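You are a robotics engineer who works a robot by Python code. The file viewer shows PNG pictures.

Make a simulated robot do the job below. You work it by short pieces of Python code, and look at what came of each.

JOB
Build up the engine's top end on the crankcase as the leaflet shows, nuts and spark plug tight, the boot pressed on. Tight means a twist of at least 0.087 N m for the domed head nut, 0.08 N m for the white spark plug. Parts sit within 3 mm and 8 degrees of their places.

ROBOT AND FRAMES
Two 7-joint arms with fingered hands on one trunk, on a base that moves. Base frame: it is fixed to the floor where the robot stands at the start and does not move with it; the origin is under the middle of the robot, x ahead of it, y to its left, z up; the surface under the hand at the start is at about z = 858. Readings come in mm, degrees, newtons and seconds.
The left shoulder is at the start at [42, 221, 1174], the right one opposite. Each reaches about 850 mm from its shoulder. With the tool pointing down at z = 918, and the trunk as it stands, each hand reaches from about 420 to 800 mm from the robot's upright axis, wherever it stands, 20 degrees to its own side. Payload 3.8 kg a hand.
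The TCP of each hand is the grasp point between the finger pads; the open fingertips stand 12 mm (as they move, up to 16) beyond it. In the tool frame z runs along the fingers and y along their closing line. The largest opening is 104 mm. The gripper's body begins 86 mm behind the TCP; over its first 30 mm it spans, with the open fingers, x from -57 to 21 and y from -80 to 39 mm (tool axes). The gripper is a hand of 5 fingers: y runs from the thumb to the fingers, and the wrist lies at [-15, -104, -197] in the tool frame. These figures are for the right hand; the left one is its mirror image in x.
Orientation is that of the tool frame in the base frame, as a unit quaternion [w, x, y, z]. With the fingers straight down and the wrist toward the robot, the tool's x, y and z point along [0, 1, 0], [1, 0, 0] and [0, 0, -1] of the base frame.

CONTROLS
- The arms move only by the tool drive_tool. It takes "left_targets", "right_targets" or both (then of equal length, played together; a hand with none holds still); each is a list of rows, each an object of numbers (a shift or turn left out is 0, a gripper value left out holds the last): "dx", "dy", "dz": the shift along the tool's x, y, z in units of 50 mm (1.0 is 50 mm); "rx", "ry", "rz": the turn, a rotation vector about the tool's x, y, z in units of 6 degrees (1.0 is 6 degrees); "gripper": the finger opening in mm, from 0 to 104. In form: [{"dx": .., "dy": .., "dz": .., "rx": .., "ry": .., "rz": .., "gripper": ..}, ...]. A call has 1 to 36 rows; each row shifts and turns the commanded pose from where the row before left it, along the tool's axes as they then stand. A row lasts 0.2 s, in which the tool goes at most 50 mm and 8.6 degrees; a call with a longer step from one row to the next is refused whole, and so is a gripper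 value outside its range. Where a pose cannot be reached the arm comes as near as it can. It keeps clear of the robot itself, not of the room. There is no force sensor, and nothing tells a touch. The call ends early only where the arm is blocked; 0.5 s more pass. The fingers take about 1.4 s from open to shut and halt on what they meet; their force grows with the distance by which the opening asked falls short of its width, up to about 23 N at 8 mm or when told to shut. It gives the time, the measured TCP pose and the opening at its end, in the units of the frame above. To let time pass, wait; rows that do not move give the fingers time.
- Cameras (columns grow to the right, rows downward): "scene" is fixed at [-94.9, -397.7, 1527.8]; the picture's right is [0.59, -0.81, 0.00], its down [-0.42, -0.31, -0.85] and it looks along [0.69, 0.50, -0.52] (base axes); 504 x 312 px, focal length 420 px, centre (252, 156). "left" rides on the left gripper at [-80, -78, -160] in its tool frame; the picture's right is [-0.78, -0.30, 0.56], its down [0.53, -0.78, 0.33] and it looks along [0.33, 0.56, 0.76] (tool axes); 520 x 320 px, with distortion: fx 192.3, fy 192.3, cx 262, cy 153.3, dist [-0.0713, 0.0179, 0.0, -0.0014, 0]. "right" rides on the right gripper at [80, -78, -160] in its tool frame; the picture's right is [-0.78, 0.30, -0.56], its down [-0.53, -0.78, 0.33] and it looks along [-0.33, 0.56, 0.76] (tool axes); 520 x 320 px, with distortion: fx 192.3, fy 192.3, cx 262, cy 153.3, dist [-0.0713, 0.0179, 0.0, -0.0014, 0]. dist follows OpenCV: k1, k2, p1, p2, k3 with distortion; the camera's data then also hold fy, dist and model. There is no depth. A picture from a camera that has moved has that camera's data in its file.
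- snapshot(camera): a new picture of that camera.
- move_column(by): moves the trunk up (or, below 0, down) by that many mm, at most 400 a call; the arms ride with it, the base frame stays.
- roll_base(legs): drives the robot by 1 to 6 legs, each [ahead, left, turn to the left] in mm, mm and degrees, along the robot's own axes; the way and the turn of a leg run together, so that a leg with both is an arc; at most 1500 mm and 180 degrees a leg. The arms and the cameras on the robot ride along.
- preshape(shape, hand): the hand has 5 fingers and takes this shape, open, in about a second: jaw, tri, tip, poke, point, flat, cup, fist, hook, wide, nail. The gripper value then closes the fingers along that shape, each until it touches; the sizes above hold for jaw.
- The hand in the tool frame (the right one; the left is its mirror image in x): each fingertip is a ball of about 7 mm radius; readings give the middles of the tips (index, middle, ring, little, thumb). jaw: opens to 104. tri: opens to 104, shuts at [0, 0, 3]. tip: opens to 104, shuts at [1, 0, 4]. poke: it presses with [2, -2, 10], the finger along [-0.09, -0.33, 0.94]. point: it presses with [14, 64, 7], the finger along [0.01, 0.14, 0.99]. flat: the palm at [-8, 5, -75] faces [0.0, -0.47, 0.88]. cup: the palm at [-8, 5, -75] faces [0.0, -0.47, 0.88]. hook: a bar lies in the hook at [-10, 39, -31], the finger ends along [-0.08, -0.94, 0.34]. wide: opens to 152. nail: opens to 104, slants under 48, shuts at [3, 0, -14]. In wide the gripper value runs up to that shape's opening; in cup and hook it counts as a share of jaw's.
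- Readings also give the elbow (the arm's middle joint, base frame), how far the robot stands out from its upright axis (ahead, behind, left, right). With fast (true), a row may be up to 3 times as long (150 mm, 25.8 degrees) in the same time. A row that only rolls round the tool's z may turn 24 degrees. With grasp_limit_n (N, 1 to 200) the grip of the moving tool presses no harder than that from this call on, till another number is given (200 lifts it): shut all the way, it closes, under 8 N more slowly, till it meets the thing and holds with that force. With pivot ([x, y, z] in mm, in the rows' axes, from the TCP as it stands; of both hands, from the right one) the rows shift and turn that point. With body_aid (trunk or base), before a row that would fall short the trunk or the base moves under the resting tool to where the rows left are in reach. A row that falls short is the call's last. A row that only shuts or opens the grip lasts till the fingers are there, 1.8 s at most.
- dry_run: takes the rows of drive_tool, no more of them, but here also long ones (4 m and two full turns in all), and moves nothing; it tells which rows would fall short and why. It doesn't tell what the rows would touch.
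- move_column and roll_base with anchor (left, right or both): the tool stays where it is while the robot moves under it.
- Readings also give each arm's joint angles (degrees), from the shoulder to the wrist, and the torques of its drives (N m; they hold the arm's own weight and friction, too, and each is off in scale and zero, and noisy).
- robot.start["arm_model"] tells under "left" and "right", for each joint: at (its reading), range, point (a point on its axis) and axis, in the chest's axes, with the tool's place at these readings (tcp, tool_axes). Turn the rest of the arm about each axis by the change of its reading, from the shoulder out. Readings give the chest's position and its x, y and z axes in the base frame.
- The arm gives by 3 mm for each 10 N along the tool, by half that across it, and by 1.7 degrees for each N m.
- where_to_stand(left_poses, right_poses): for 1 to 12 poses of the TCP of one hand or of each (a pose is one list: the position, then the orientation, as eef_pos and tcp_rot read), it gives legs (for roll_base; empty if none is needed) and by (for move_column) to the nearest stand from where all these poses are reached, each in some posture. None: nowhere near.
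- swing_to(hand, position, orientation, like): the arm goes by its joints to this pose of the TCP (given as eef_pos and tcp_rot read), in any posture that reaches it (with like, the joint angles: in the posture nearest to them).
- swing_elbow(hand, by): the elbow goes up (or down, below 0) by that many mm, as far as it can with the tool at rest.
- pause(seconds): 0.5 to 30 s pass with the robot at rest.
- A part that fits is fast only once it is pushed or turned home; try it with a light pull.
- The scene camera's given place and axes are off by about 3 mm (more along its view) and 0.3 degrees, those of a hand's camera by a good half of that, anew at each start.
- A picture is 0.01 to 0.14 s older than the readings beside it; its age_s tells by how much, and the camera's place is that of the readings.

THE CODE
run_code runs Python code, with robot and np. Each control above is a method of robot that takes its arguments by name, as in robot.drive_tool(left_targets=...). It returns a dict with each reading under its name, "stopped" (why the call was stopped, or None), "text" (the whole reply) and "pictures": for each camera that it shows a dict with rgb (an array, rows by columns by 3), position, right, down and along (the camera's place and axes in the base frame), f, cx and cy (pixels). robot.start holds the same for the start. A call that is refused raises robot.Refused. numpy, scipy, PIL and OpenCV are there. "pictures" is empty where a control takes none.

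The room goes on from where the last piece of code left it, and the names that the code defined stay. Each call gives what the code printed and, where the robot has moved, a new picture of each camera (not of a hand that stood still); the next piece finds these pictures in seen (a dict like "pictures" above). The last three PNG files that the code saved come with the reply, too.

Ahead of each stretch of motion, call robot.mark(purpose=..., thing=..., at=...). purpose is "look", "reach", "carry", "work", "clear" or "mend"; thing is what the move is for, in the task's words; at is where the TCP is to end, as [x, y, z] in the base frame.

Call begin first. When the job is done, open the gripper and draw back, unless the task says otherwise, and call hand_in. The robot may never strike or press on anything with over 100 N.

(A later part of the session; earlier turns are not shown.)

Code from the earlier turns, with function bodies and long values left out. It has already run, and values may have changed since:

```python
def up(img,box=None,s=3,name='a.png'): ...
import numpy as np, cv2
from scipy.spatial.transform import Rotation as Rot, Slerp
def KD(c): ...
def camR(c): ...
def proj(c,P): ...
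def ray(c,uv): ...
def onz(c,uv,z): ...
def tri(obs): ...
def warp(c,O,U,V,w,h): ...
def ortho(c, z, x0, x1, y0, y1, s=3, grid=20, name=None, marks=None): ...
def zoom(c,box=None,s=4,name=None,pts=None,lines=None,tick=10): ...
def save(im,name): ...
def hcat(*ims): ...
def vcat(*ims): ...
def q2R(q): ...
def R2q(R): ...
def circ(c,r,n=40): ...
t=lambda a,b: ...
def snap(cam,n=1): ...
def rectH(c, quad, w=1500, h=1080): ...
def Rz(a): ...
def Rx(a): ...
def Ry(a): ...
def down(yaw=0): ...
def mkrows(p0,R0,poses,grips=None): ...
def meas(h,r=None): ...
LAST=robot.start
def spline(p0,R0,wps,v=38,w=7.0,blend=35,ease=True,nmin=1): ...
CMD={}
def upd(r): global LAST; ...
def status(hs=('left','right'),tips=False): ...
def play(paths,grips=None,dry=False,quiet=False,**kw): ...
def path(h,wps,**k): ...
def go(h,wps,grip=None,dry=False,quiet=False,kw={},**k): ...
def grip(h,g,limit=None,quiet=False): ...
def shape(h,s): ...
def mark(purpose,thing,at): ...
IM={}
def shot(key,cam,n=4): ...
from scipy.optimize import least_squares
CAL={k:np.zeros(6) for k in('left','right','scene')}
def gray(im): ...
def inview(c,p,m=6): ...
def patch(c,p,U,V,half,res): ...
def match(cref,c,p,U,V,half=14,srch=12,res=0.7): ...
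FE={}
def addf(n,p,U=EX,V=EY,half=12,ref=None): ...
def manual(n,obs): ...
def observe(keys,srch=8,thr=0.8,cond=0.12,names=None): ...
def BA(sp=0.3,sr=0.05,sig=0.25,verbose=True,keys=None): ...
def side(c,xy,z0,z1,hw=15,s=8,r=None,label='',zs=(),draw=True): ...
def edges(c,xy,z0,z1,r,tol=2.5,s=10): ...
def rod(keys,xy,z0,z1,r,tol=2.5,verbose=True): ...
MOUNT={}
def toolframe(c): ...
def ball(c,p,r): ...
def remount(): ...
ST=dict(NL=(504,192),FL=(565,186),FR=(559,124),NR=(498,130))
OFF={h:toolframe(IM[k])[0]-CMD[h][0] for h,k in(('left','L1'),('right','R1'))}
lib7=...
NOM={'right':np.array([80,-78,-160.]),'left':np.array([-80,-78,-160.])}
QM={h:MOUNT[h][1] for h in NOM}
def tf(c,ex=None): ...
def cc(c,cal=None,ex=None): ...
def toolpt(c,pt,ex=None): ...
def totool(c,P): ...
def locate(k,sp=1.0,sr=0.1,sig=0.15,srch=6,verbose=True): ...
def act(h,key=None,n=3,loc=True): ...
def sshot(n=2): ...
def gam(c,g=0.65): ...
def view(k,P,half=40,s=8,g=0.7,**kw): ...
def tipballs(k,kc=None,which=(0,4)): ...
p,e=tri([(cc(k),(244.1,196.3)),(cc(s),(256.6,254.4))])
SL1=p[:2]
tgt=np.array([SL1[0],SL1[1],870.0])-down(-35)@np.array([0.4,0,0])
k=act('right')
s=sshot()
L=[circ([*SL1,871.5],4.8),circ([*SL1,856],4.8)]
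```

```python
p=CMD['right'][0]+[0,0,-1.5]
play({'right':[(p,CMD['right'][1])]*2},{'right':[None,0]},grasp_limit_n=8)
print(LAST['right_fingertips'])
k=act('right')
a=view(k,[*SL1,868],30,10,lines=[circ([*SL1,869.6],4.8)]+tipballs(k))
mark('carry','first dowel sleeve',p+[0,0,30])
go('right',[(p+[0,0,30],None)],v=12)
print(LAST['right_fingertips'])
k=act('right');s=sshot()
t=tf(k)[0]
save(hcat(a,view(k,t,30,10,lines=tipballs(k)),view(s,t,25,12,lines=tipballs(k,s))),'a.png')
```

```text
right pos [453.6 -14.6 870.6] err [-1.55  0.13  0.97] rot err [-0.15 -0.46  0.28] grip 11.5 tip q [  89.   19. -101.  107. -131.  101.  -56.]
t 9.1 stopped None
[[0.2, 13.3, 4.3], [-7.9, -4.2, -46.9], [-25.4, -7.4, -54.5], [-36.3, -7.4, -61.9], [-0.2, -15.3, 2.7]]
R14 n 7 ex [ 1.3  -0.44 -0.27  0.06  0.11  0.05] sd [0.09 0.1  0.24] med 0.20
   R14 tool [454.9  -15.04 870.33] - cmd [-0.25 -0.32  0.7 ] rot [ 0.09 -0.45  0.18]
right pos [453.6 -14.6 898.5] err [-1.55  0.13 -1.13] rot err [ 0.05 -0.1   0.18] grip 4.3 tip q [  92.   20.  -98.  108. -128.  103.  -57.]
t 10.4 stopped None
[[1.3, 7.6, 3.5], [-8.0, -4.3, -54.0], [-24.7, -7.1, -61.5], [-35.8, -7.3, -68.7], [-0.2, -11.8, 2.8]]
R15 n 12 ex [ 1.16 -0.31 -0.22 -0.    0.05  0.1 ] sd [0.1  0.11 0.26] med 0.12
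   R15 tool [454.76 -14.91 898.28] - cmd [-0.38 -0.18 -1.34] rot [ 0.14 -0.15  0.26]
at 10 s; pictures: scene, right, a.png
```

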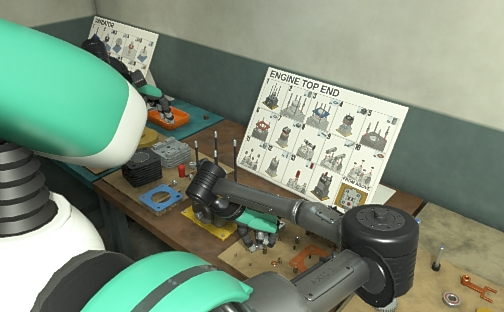

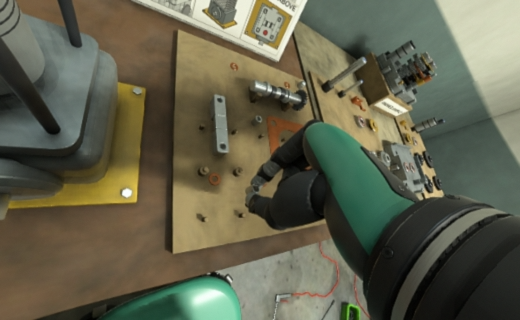

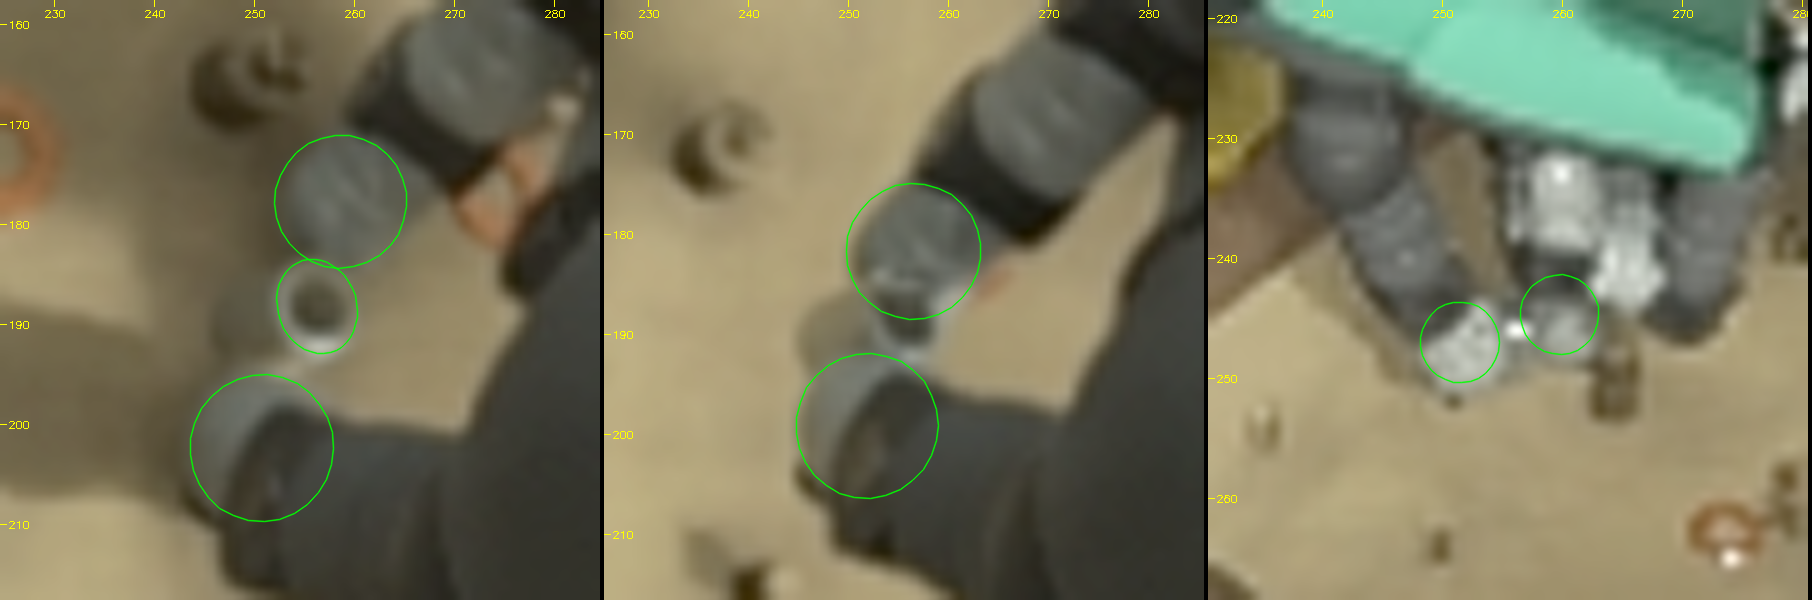

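```python
def cyl(a,b,r,n=24):
    a=np.array(a,float);b=np.array(b,float);d=(b-a)/np.linalg.norm(b-a);u=np.cross(d,[1,0.3,0.1]);u/=np.linalg.norm(u);v=np.cross(d,u)
    t=np.linspace(0,2*np.pi,n)[:,None];ring=r*(np.cos(t)*u+np.sin(t)*v);return [a+ring,b+ring]
def stretch(im):
    lo,hi=np.percentile(im,[1,99.7]);return np.clip((im.astype(float)-lo)/(hi-lo)*255,0,255).astype(np.uint8)
def tray_(k,uv,ax,val):
    c=cc(k);o=totool(k,c['position']);d=tf(k)[1].T@ray(c,uv);return o+d*(val-o[ax])/d[ax]
k2=act('right',n=12)
ims=[stretch(zoom(gam(kk),(238,174,270,204),s=18,tick=5)) for kk in('R12','R14',k2)]
save(hcat(*ims),'a.png')
for uv in[(256.4,188.2)]: print(onz(cc('R14'),uv,869.6),tray_('R14',uv,2,0.7))
for z in(0,1,2,3): print(z,tray_(k2,(255.7,188.9),2,z))
save(hcat(*[stretch(zoom(gam(kk),(243,236,270,264),s=20,tick=5)) for kk in('S13','S16')]),'b.png')
```

```text
R17 n 12 ex [ 1.16 -0.31 -0.22 -0.    0.05  0.1 ] sd [0.1  0.11 0.26] med 0.12
   R17 tool [454.76 -14.91 898.28] - cmd [-0.38 -0.18 -1.34] rot [ 0.15 -0.16  0.26]
[454.81 -14.81 869.6 ] [ 0.15 -0.22  0.7 ]
0 [ 0.97 -1.61  0.  ]
1 [ 0.48 -1.14  1.  ]
2 [-0.01 -0.66  2.  ]
3 [-0.5  -0.19  3.  ]
at 10 s; pictures: a.png, b.png
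```

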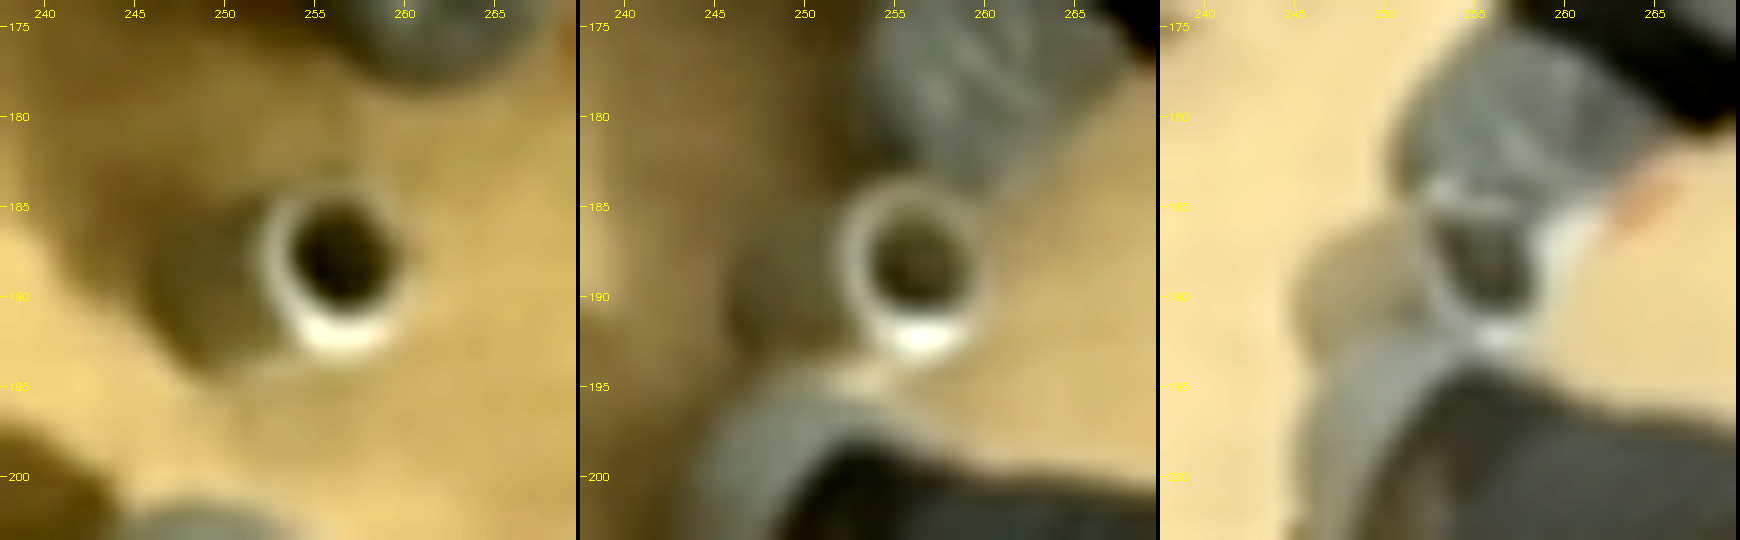

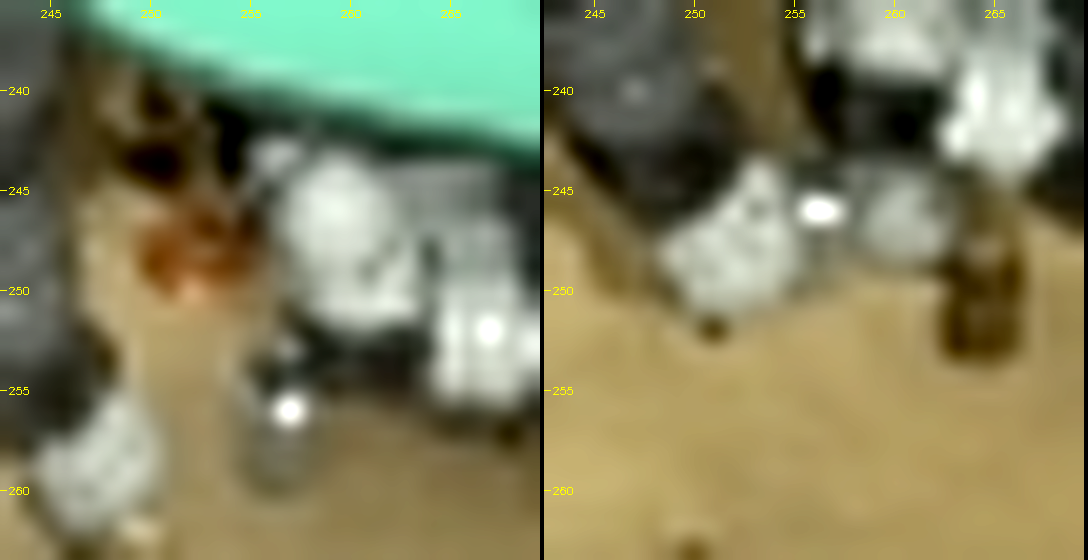

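```python
print(observe([k for k in IM if k not in('R6',)],srch=3))
rw=BA(sp=0.8,sr=0.08,sig=0.15,verbose=True)
for n in ST:
    ST[n]=rod(['S0','L0','L1','R0'],ST[n],1015,1045,2.8,tol=1.5,verbose=False)
print(ST)
for n in('bg1','bg2','bg3','bg4','w1','w2','trNL','ltFR'): print(n,FE[n]['p'])
save(hcat(ortho(gam('L1'),865,420,580,250,400,s=5,grid=10),ortho(gam('S1'),865,420,580,250,400,s=5,grid=10)),'a.png')
C0=np.mean(list(ST.values()),0)
save(hcat(*[side(k,C0,900,1020,hw=40,s=5,r=24) for k in('S0','L1','R1')]),'b.png')
```

```text
{'S0': 92, 'L0': 21, 'R0': 97, 'R1': 47, 'L1': 33, 'S1': 112, 'S2': 115, 'R8': 33, 'S3': 115, 'R10': 13, 'S11': 112, 'R12': 8, 'S13': 114, 'R14': 7, 'R15': 12, 'S16': 113, 'R17': 12}
left [ 1.52 -1.65  1.79 -0.03  0.03 -0.03] +- [1.13 1.16 1.42 0.11 0.1  0.12]
right [ 1.21  0.05 -1.66 -0.24 -0.07 -0.19] +- [0.88 0.87 1.41 0.1  0.09 0.1 ]
scene [ 1.26 -3.16  4.66 -0.04  0.21 -0.11] +- [1.75 1.83 1.74 0.09 0.11 0.1 ]
L0 122 med px 0.06 [-0.76  0.51  0.29  0.03  0.03  0.06]
L1 41 med px 0.07 [ 0.49 -0.27 -0.57 -0.03 -0.04 -0.06]
R0 111 med px 0.07 [-1.09 -0.81 -0.02  0.04  0.03 -0.07]
R1 54 med px 0.04 [ 0.35  0.56 -0.13 -0.01 -0.01 -0.06]
R10 13 med px 0.06 [-0.03  0.49  0.29  0.02  0.05  0.03]
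R12 8 med px 0.10 [ 0.31 -0.21 -0.16  0.04  0.06 -0.  ]
R14 7 med px 0.10 [ 0.33 -0.28 -0.21  0.01  0.03  0.  ]
R15 12 med px 0.06 [ 0.11 -0.07 -0.06 -0.04 -0.02  0.05]
R17 12 med px 0.06 [ 0.11 -0.07 -0.07 -0.04 -0.02  0.05]
R8 33 med px 0.07 [-0.02  0.08  0.63  0.01 -0.05  0.  ]
S0 92 med px 0.03 
S1 112 med px 0.02 
S11 112 med px 0.02 
S13 114 med px 0.02 
S16 113 med px 0.02 
S2 115 med px 0.02 
S3 115 med px 0.02 
{'NL': array([501.88, 191.59]), 'FL': array([563.97, 186.48]), 'FR': array([558.46, 124.2 ]), 'NR': array([496.6 , 129.21])}
bg1 [507.96 281.98 865.21]
bg2 [447.46 286.66 865.52]
bg3 [454.05 347.53 865.91]
bg4 [514.29 343.14 865.81]
w1 [478.78  12.92 856.16]
w2 [644.17 -41.07 856.11]
trNL [410.57  62.23 856.53]
ltFR [709.05 247.76 854.7 ]
at 10 s; pictures: a.png, b.png
```

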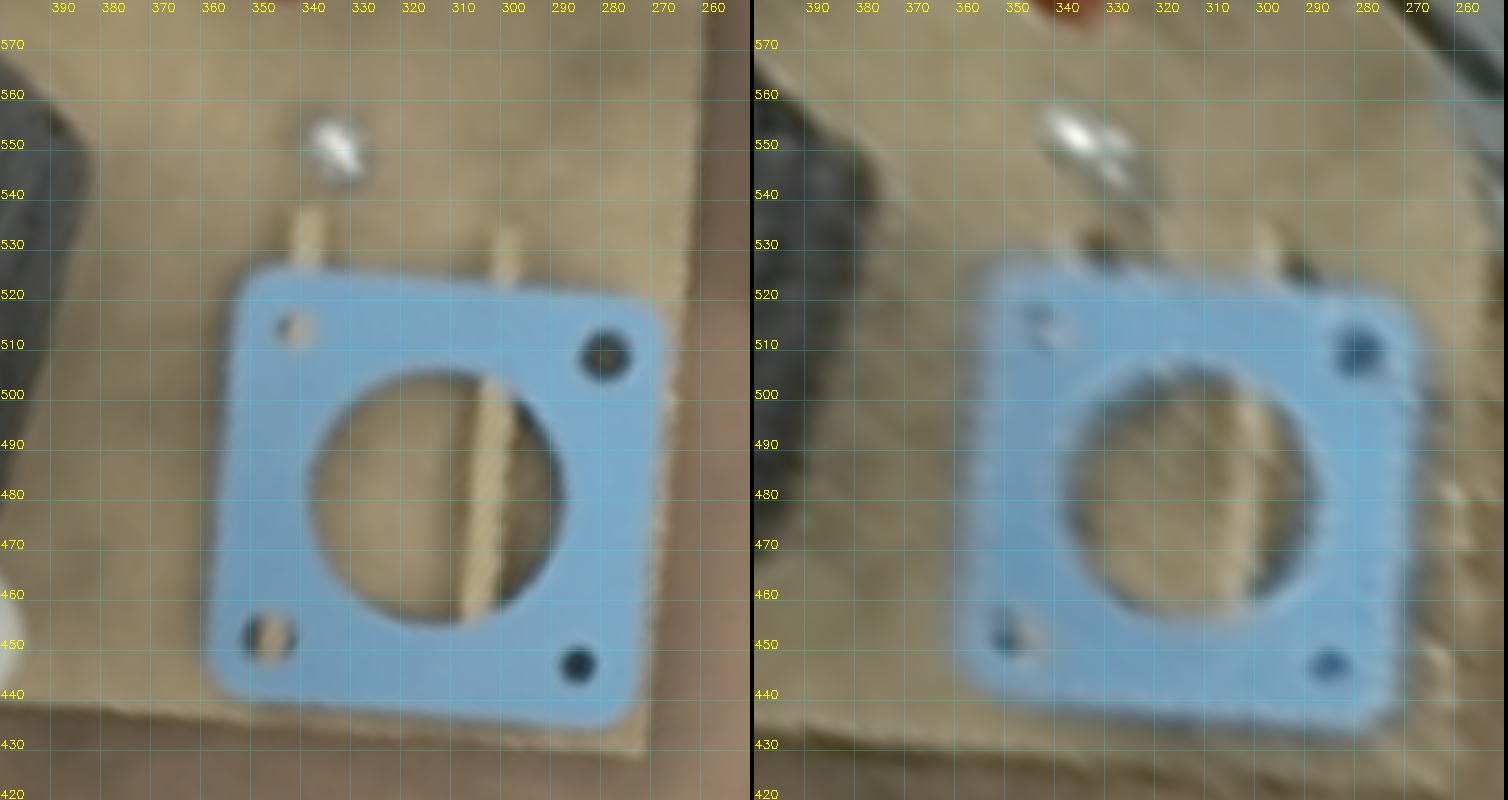

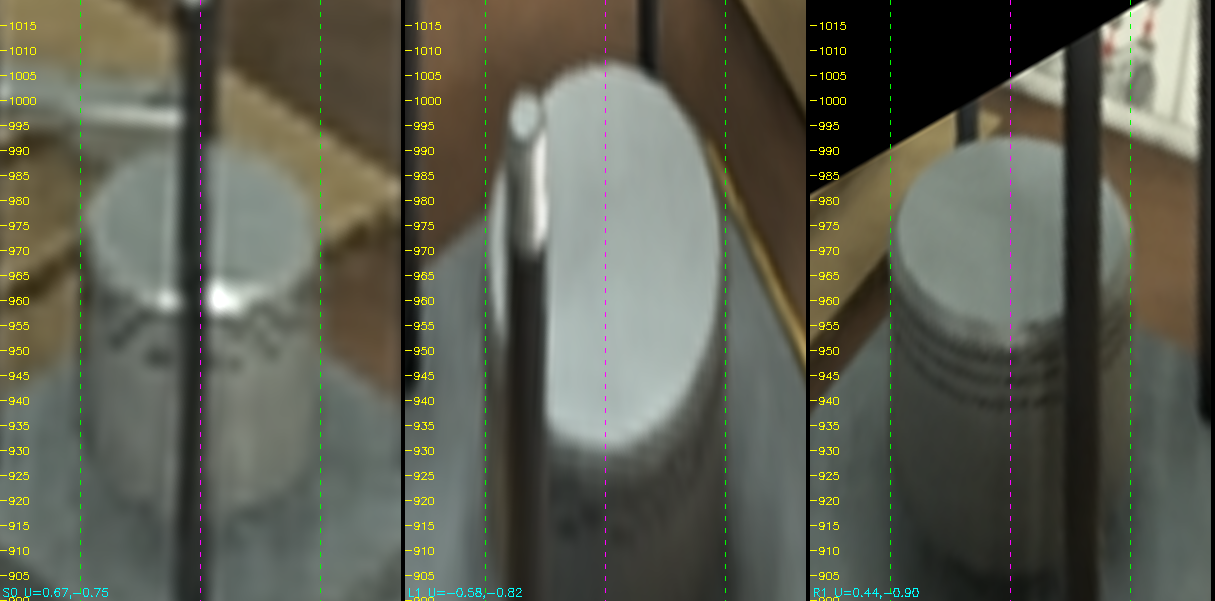

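```python
YAW=-4.8
print(tray_('R17',(255.7,188.9),2,0.7), totool('R14',onz(cc('R14'),(256.4,188.2),870.0)))
SB=np.array([0.,0,0]);SB[:]=tray_('R17',(255.7,188.9),2,0.9)+[0.3,-0.2,14]
print('sleeve bottom in tool',SB)
Rn=down(YAW)
tgt=np.array([*ST['NL'],1062+5])-Rn@SB
pr=path('right',[((468,20,1085),down(-20)),((tgt[0],tgt[1]-15,1100),Rn),(tgt-OFF['right']*[0,0,1]+[1,0,0],Rn)],blend=50)
pl=path('left',[((480,316,1000),down(YAW-90))])
print(len(pr),len(pl))
play({'right':list(pr),'left':list(pl)},dry=True)
```

```text
[ 1.72 -1.06  0.7 ] [ 1.39 -0.14  0.4 ]
sleeve bottom in tool [ 1.92 -1.17 14.9 ]
11 15
every row is in reach
left fingertips at the last pose, as now bent (base frame): [[468.0, 259.0, 998.0], [485.0, 256.0, 997.0], [501.0, 254.0, 1001.0], [517.0, 256.0, 1020.0], [484.0, 375.0, 999.0]]
right fingertips at the last pose, as now bent (base frame): [[510.0, 190.0, 1079.0], [497.0, 182.0, 1137.0], [493.0, 165.0, 1145.0], [492.0, 154.0, 1151.0], [490.0, 190.0, 1080.0]]
at 10 s; pictures: scene
```

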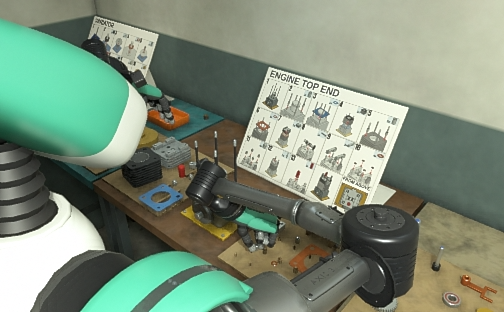

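```python
pr=path('right',[((468,20,1085),down(-20)),((tgt[0],tgt[1]-15,1100),Rn),(tgt-OFF['right']*[0,0,1]+[1,0,0],Rn)],blend=50,nmin=18)
mark('carry','first dowel sleeve',tgt)
play({'right':list(pr),'left':list(pl)})
kr=act('right',n=6);kl=act('left',n=6);ks=sshot()
def studlines(n,z0=1030,z1=1061.5,r=2.75): return cyl([*ST[n],z0],[*ST[n],z1],r)
def slv(k,SB,r=4.6,L=14): return cyl(toolpt(IM[k],SB),toolpt(IM[k],SB-[0,0,L]),r)
print('bottom',toolpt(IM[kr],SB),'stud',ST['NL'])
L=studlines('NL')+slv(kr,SB)
Pn=[*ST['NL'],1066]
save(hcat(view(kr,Pn,28,10,lines=L),view(kl,Pn,28,10,lines=L),view(ks,Pn,18,15,lines=L)),'a.png')
save(hcat(*[side(k,ST['NL'],1040,1095,hw=20,s=12,r=[2.75,4.6]) for k in(kr,kl,ks)]),'b.png')
```

```text
right pos [ 501.8  188.8 1082.5] err [-2.08 -0.78 -0.74] rot err [-0.08  0.08  0.18] grip 0.0 tip q [ 112.  -11.  -89.   68. -111.   90.  -96.]
left pos [ 480.1  315.3 1000.5] err [ 0.1 -0.7  0.5] rot err [-0.12 -0.11 -0.13] grip 103.9 jaw q [ 71.  64. -52.  84. 114. -95. -74.]
t 14.6 stopped None
R18 n 83 ex [ 0.06  1.08  0.42 -0.06  0.02 -0.03] sd [0.22 0.24 0.27] med 0.11
   R18 tool [ 501.86  189.88 1082.92] - cmd [-2.02  0.3  -0.33] rot [ 0.07  0.17 -0.03]
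L19 n 39 ex [-1.03  1.4  -0.75  0.03  0.19  0.11] sd [0.39 0.31 0.4 ] med 0.12
   L19 tool [479.07 316.7  999.75] - cmd [-0.93  0.7  -0.25] rot [ 0.05 -0.19  0.07]
bottom [ 500.81  191.91 1068.02] stud [501.88 191.59]
at 15 s; pictures: scene, right, left, a.png, b.png
```

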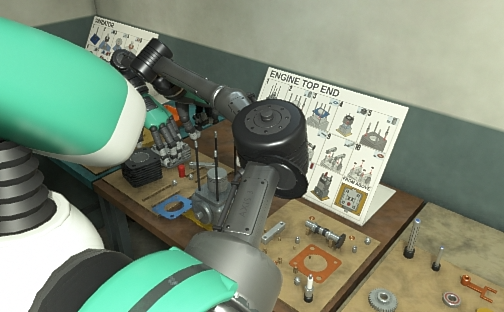

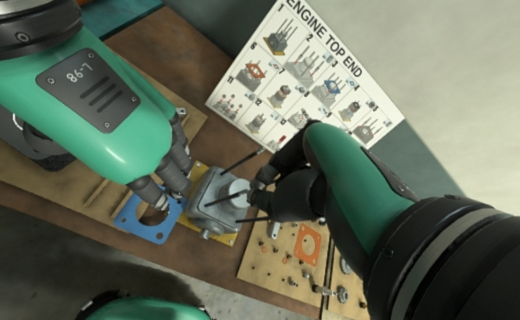

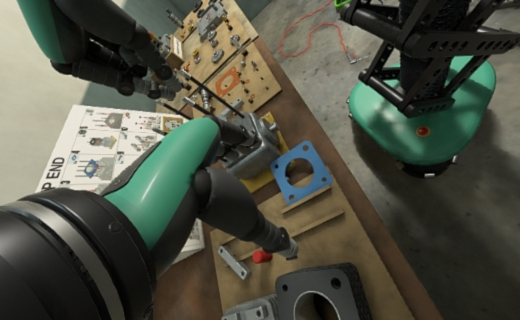

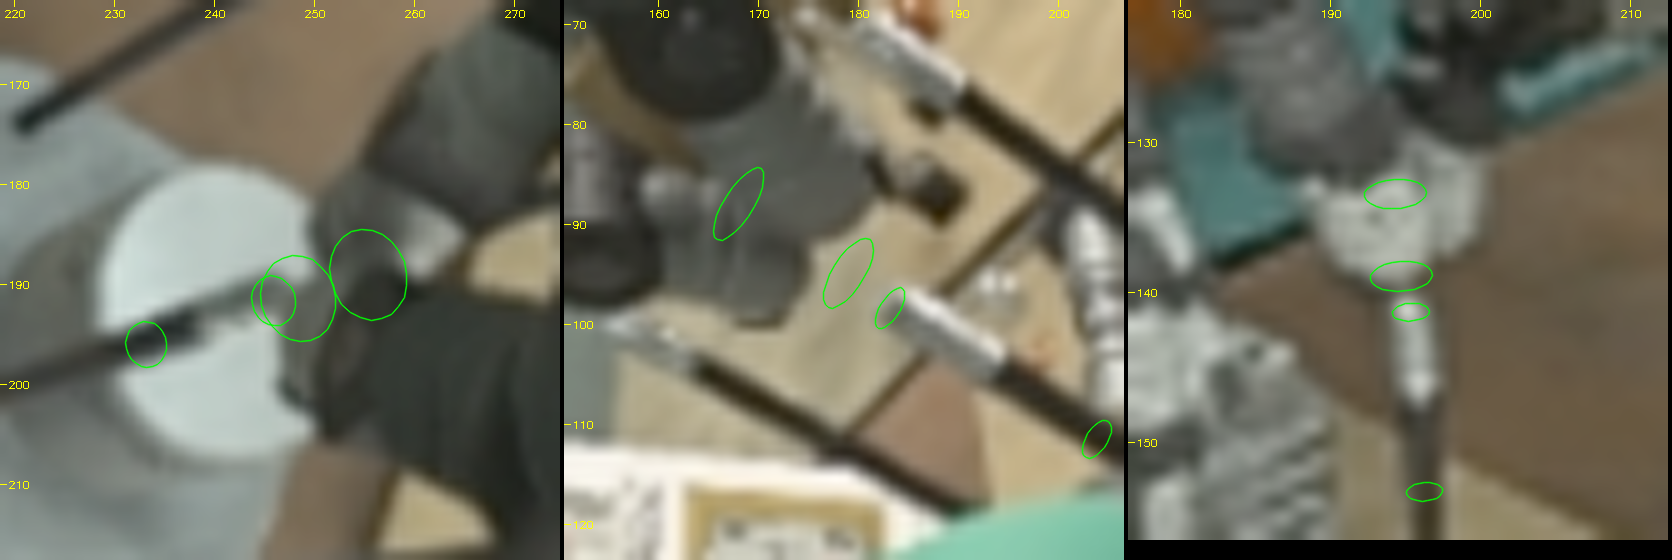

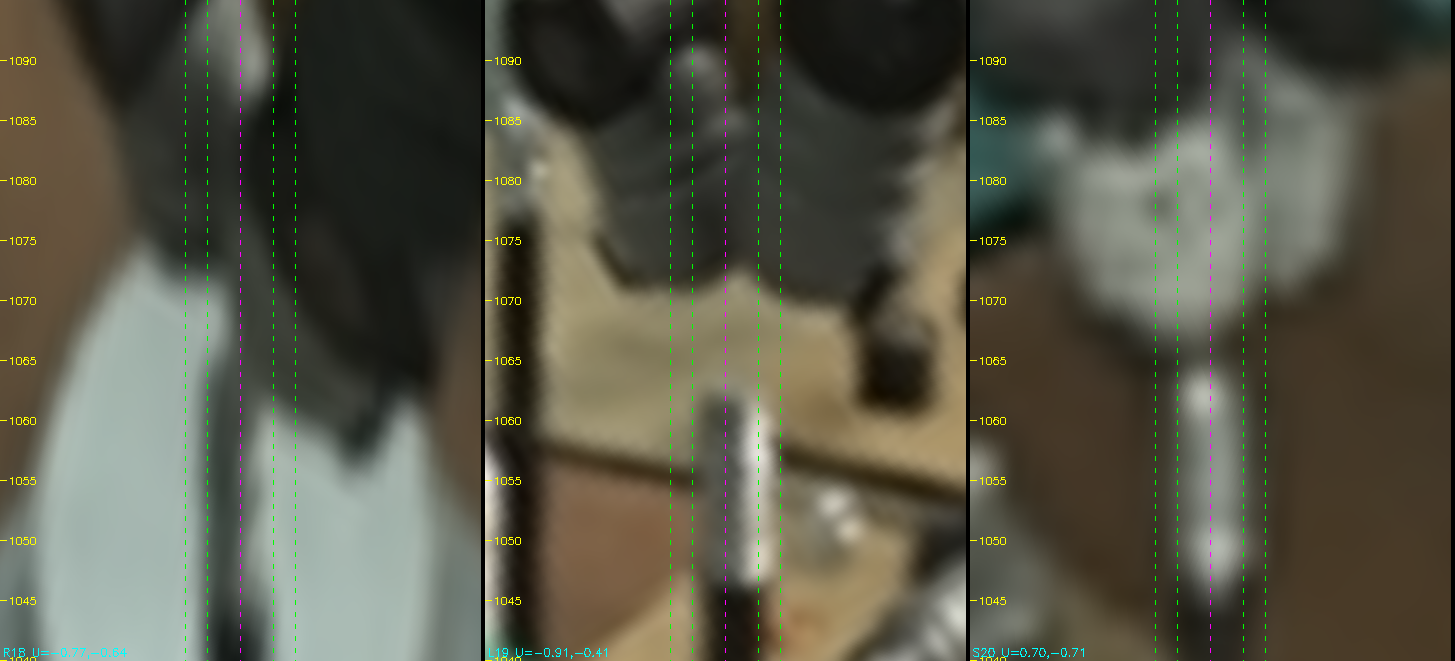

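```python
print(LAST['right_fingertips'])
a=IM[ks]['rgb'];b=IM['S1']['rgb']
save(vcat(zoom(gam(ks,.8),(170,160,400,312),s=6,tick=20)),'a.png')
save(zoom(gam(kr,.8),(150,140,370,320),s=6,tick=20),'b.png')
save(zoom(gam(kl,.8),(130,0,370,200),s=6,tick=20),'c.png')
```

```text
[[1.7, 5.4, 3.7], [-9.5, -3.8, -47.6], [-24.7, -6.9, -55.3], [-35.7, -8.2, -61.8], [0.1, -6.7, 2.9]]
at 15 s; pictures: a.png, b.png, c.png
```

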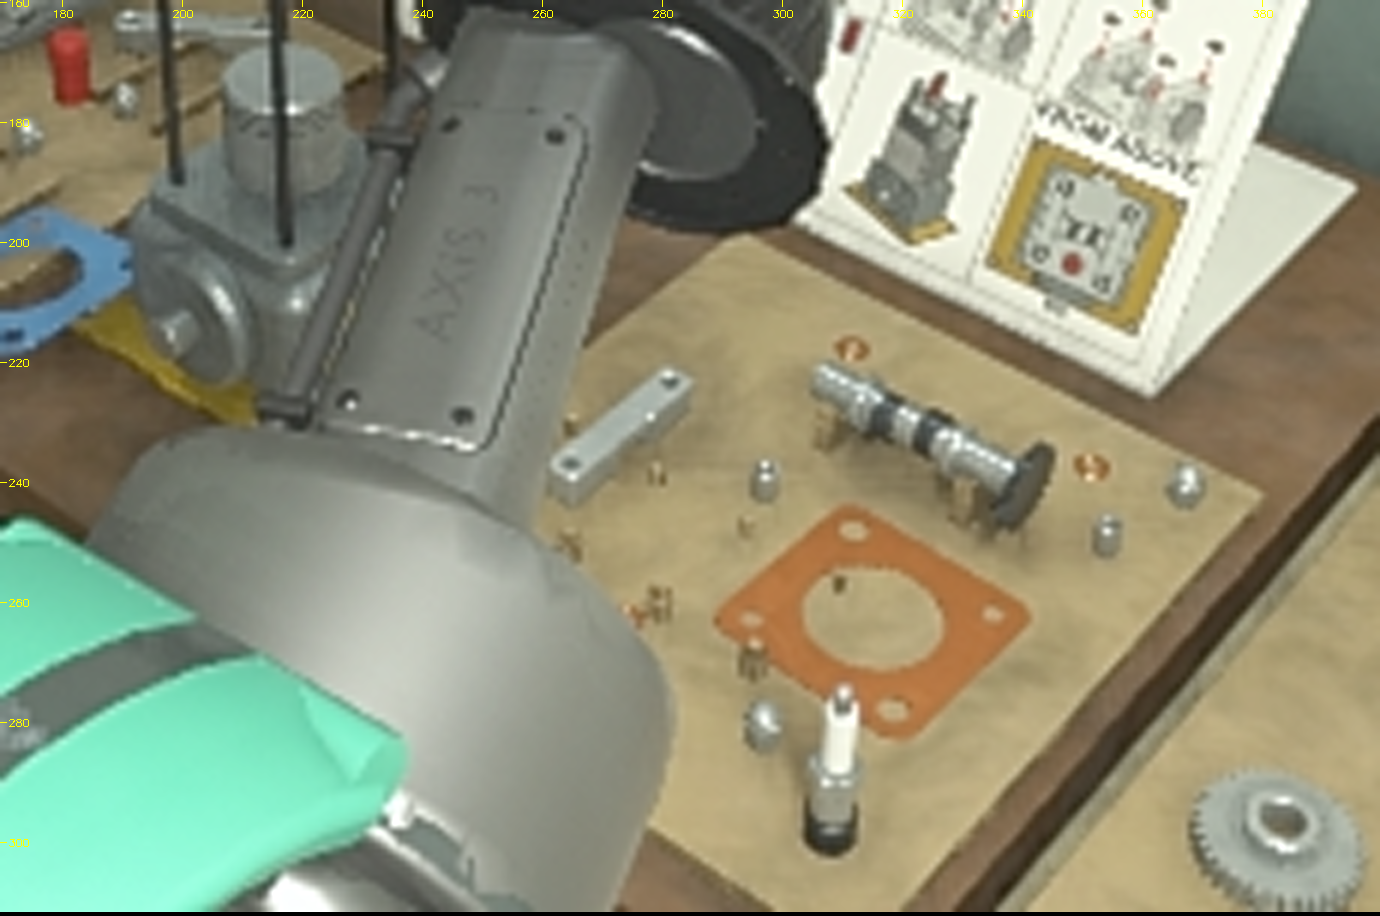

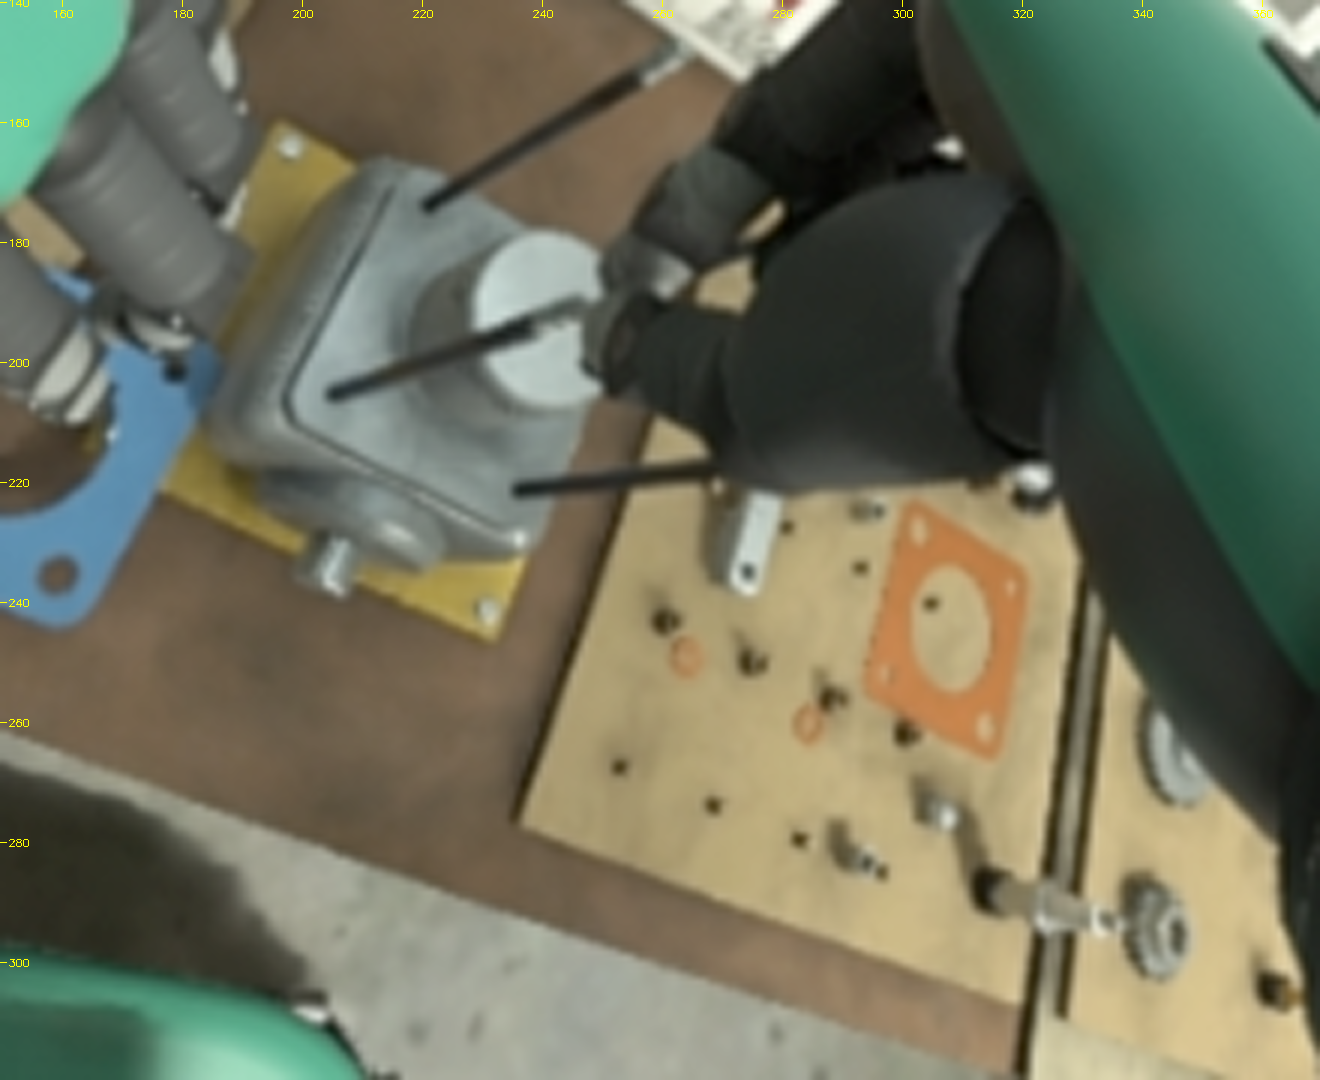

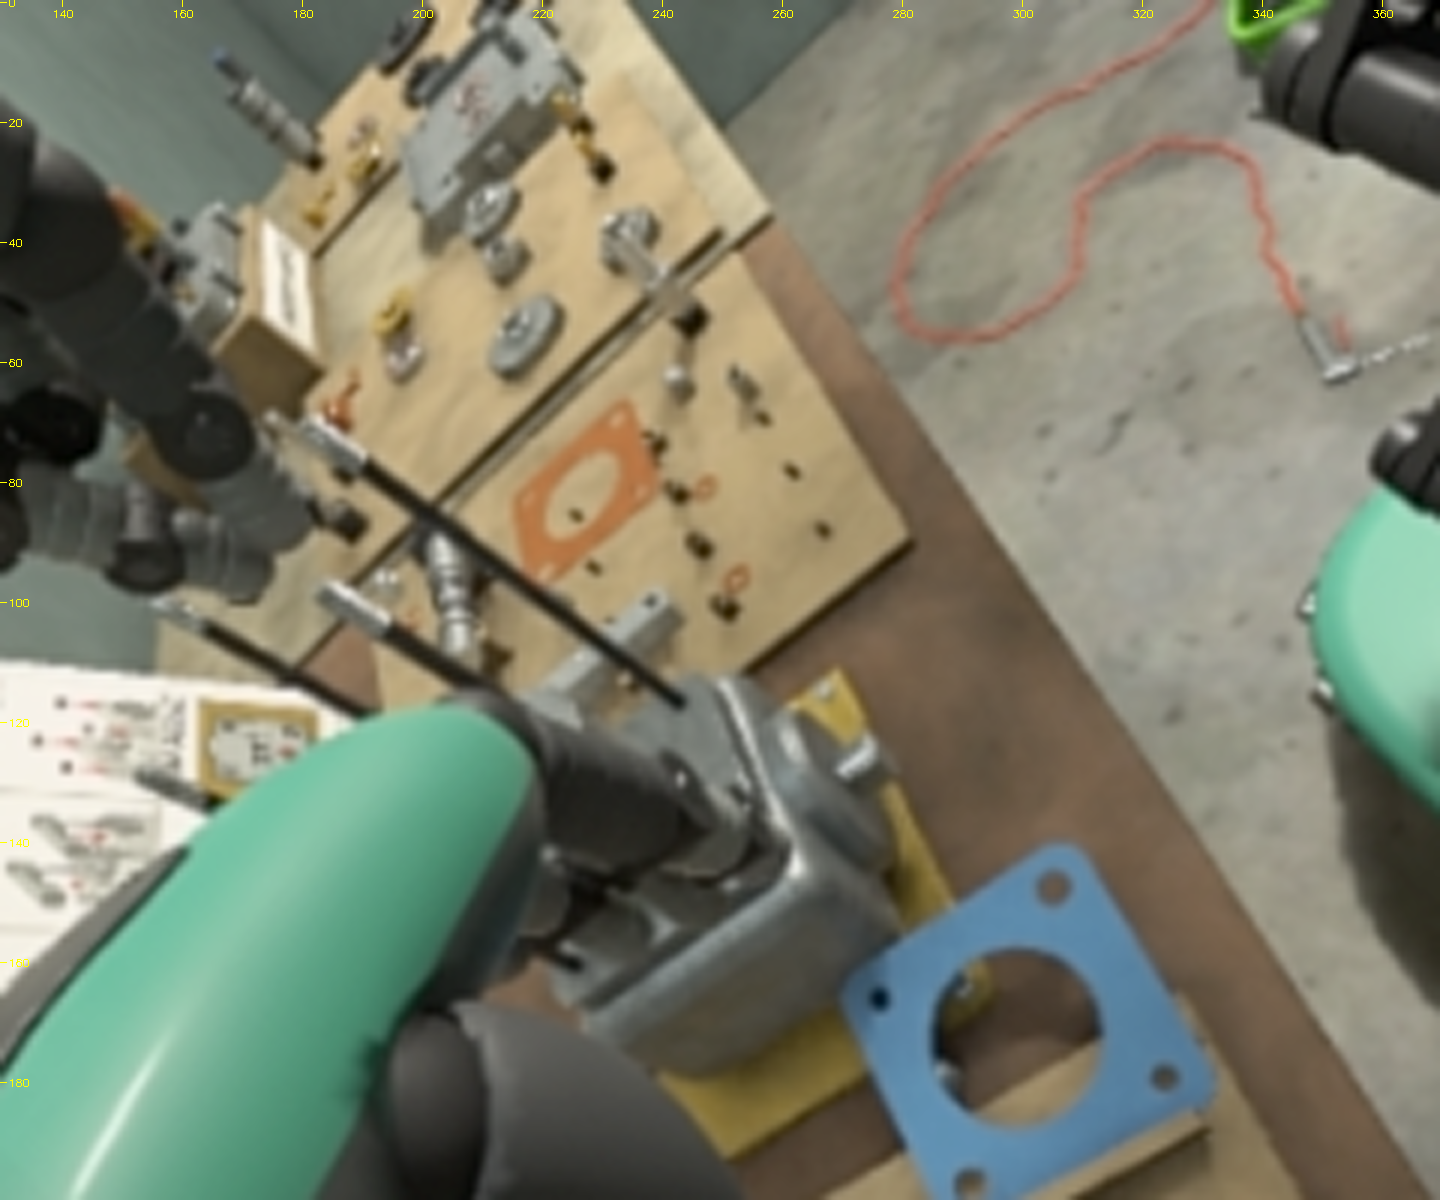

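```python
kl2=act('left',n=12);kr2=act('right',n=12)
a=zoom(gam(kl2,.6),(260,130,350,220),s=10)
b=zoom(gam(kr2,.6),(100,170,200,260),s=9)
save(hcat(a,b),'a.png')
save(zoom(gam(ks,.7),(125,175,215,235),s=14),'b.png')
save(hcat(*[ortho(gam(k,.6),858,400,560,190,350,s=3.3,grid=20) for k in(kl2,kr2,ks)]),'c.png')
```

```text
L21 n 39 ex [-1.02  1.39 -0.75  0.03  0.19  0.11] sd [0.39 0.32 0.4 ] med 0.12
   L21 tool [479.08 316.69 999.75] - cmd [-0.92  0.69 -0.25] rot [ 0.05 -0.19  0.07]
R22 n 83 ex [ 0.06  1.08  0.41 -0.06  0.02 -0.03] sd [0.22 0.24 0.27] med 0.11
   R22 tool [ 501.86  189.88 1082.91] - cmd [-2.02  0.3  -0.33] rot [ 0.07  0.16 -0.03]
at 15 s; pictures: a.png, b.png, c.png
```

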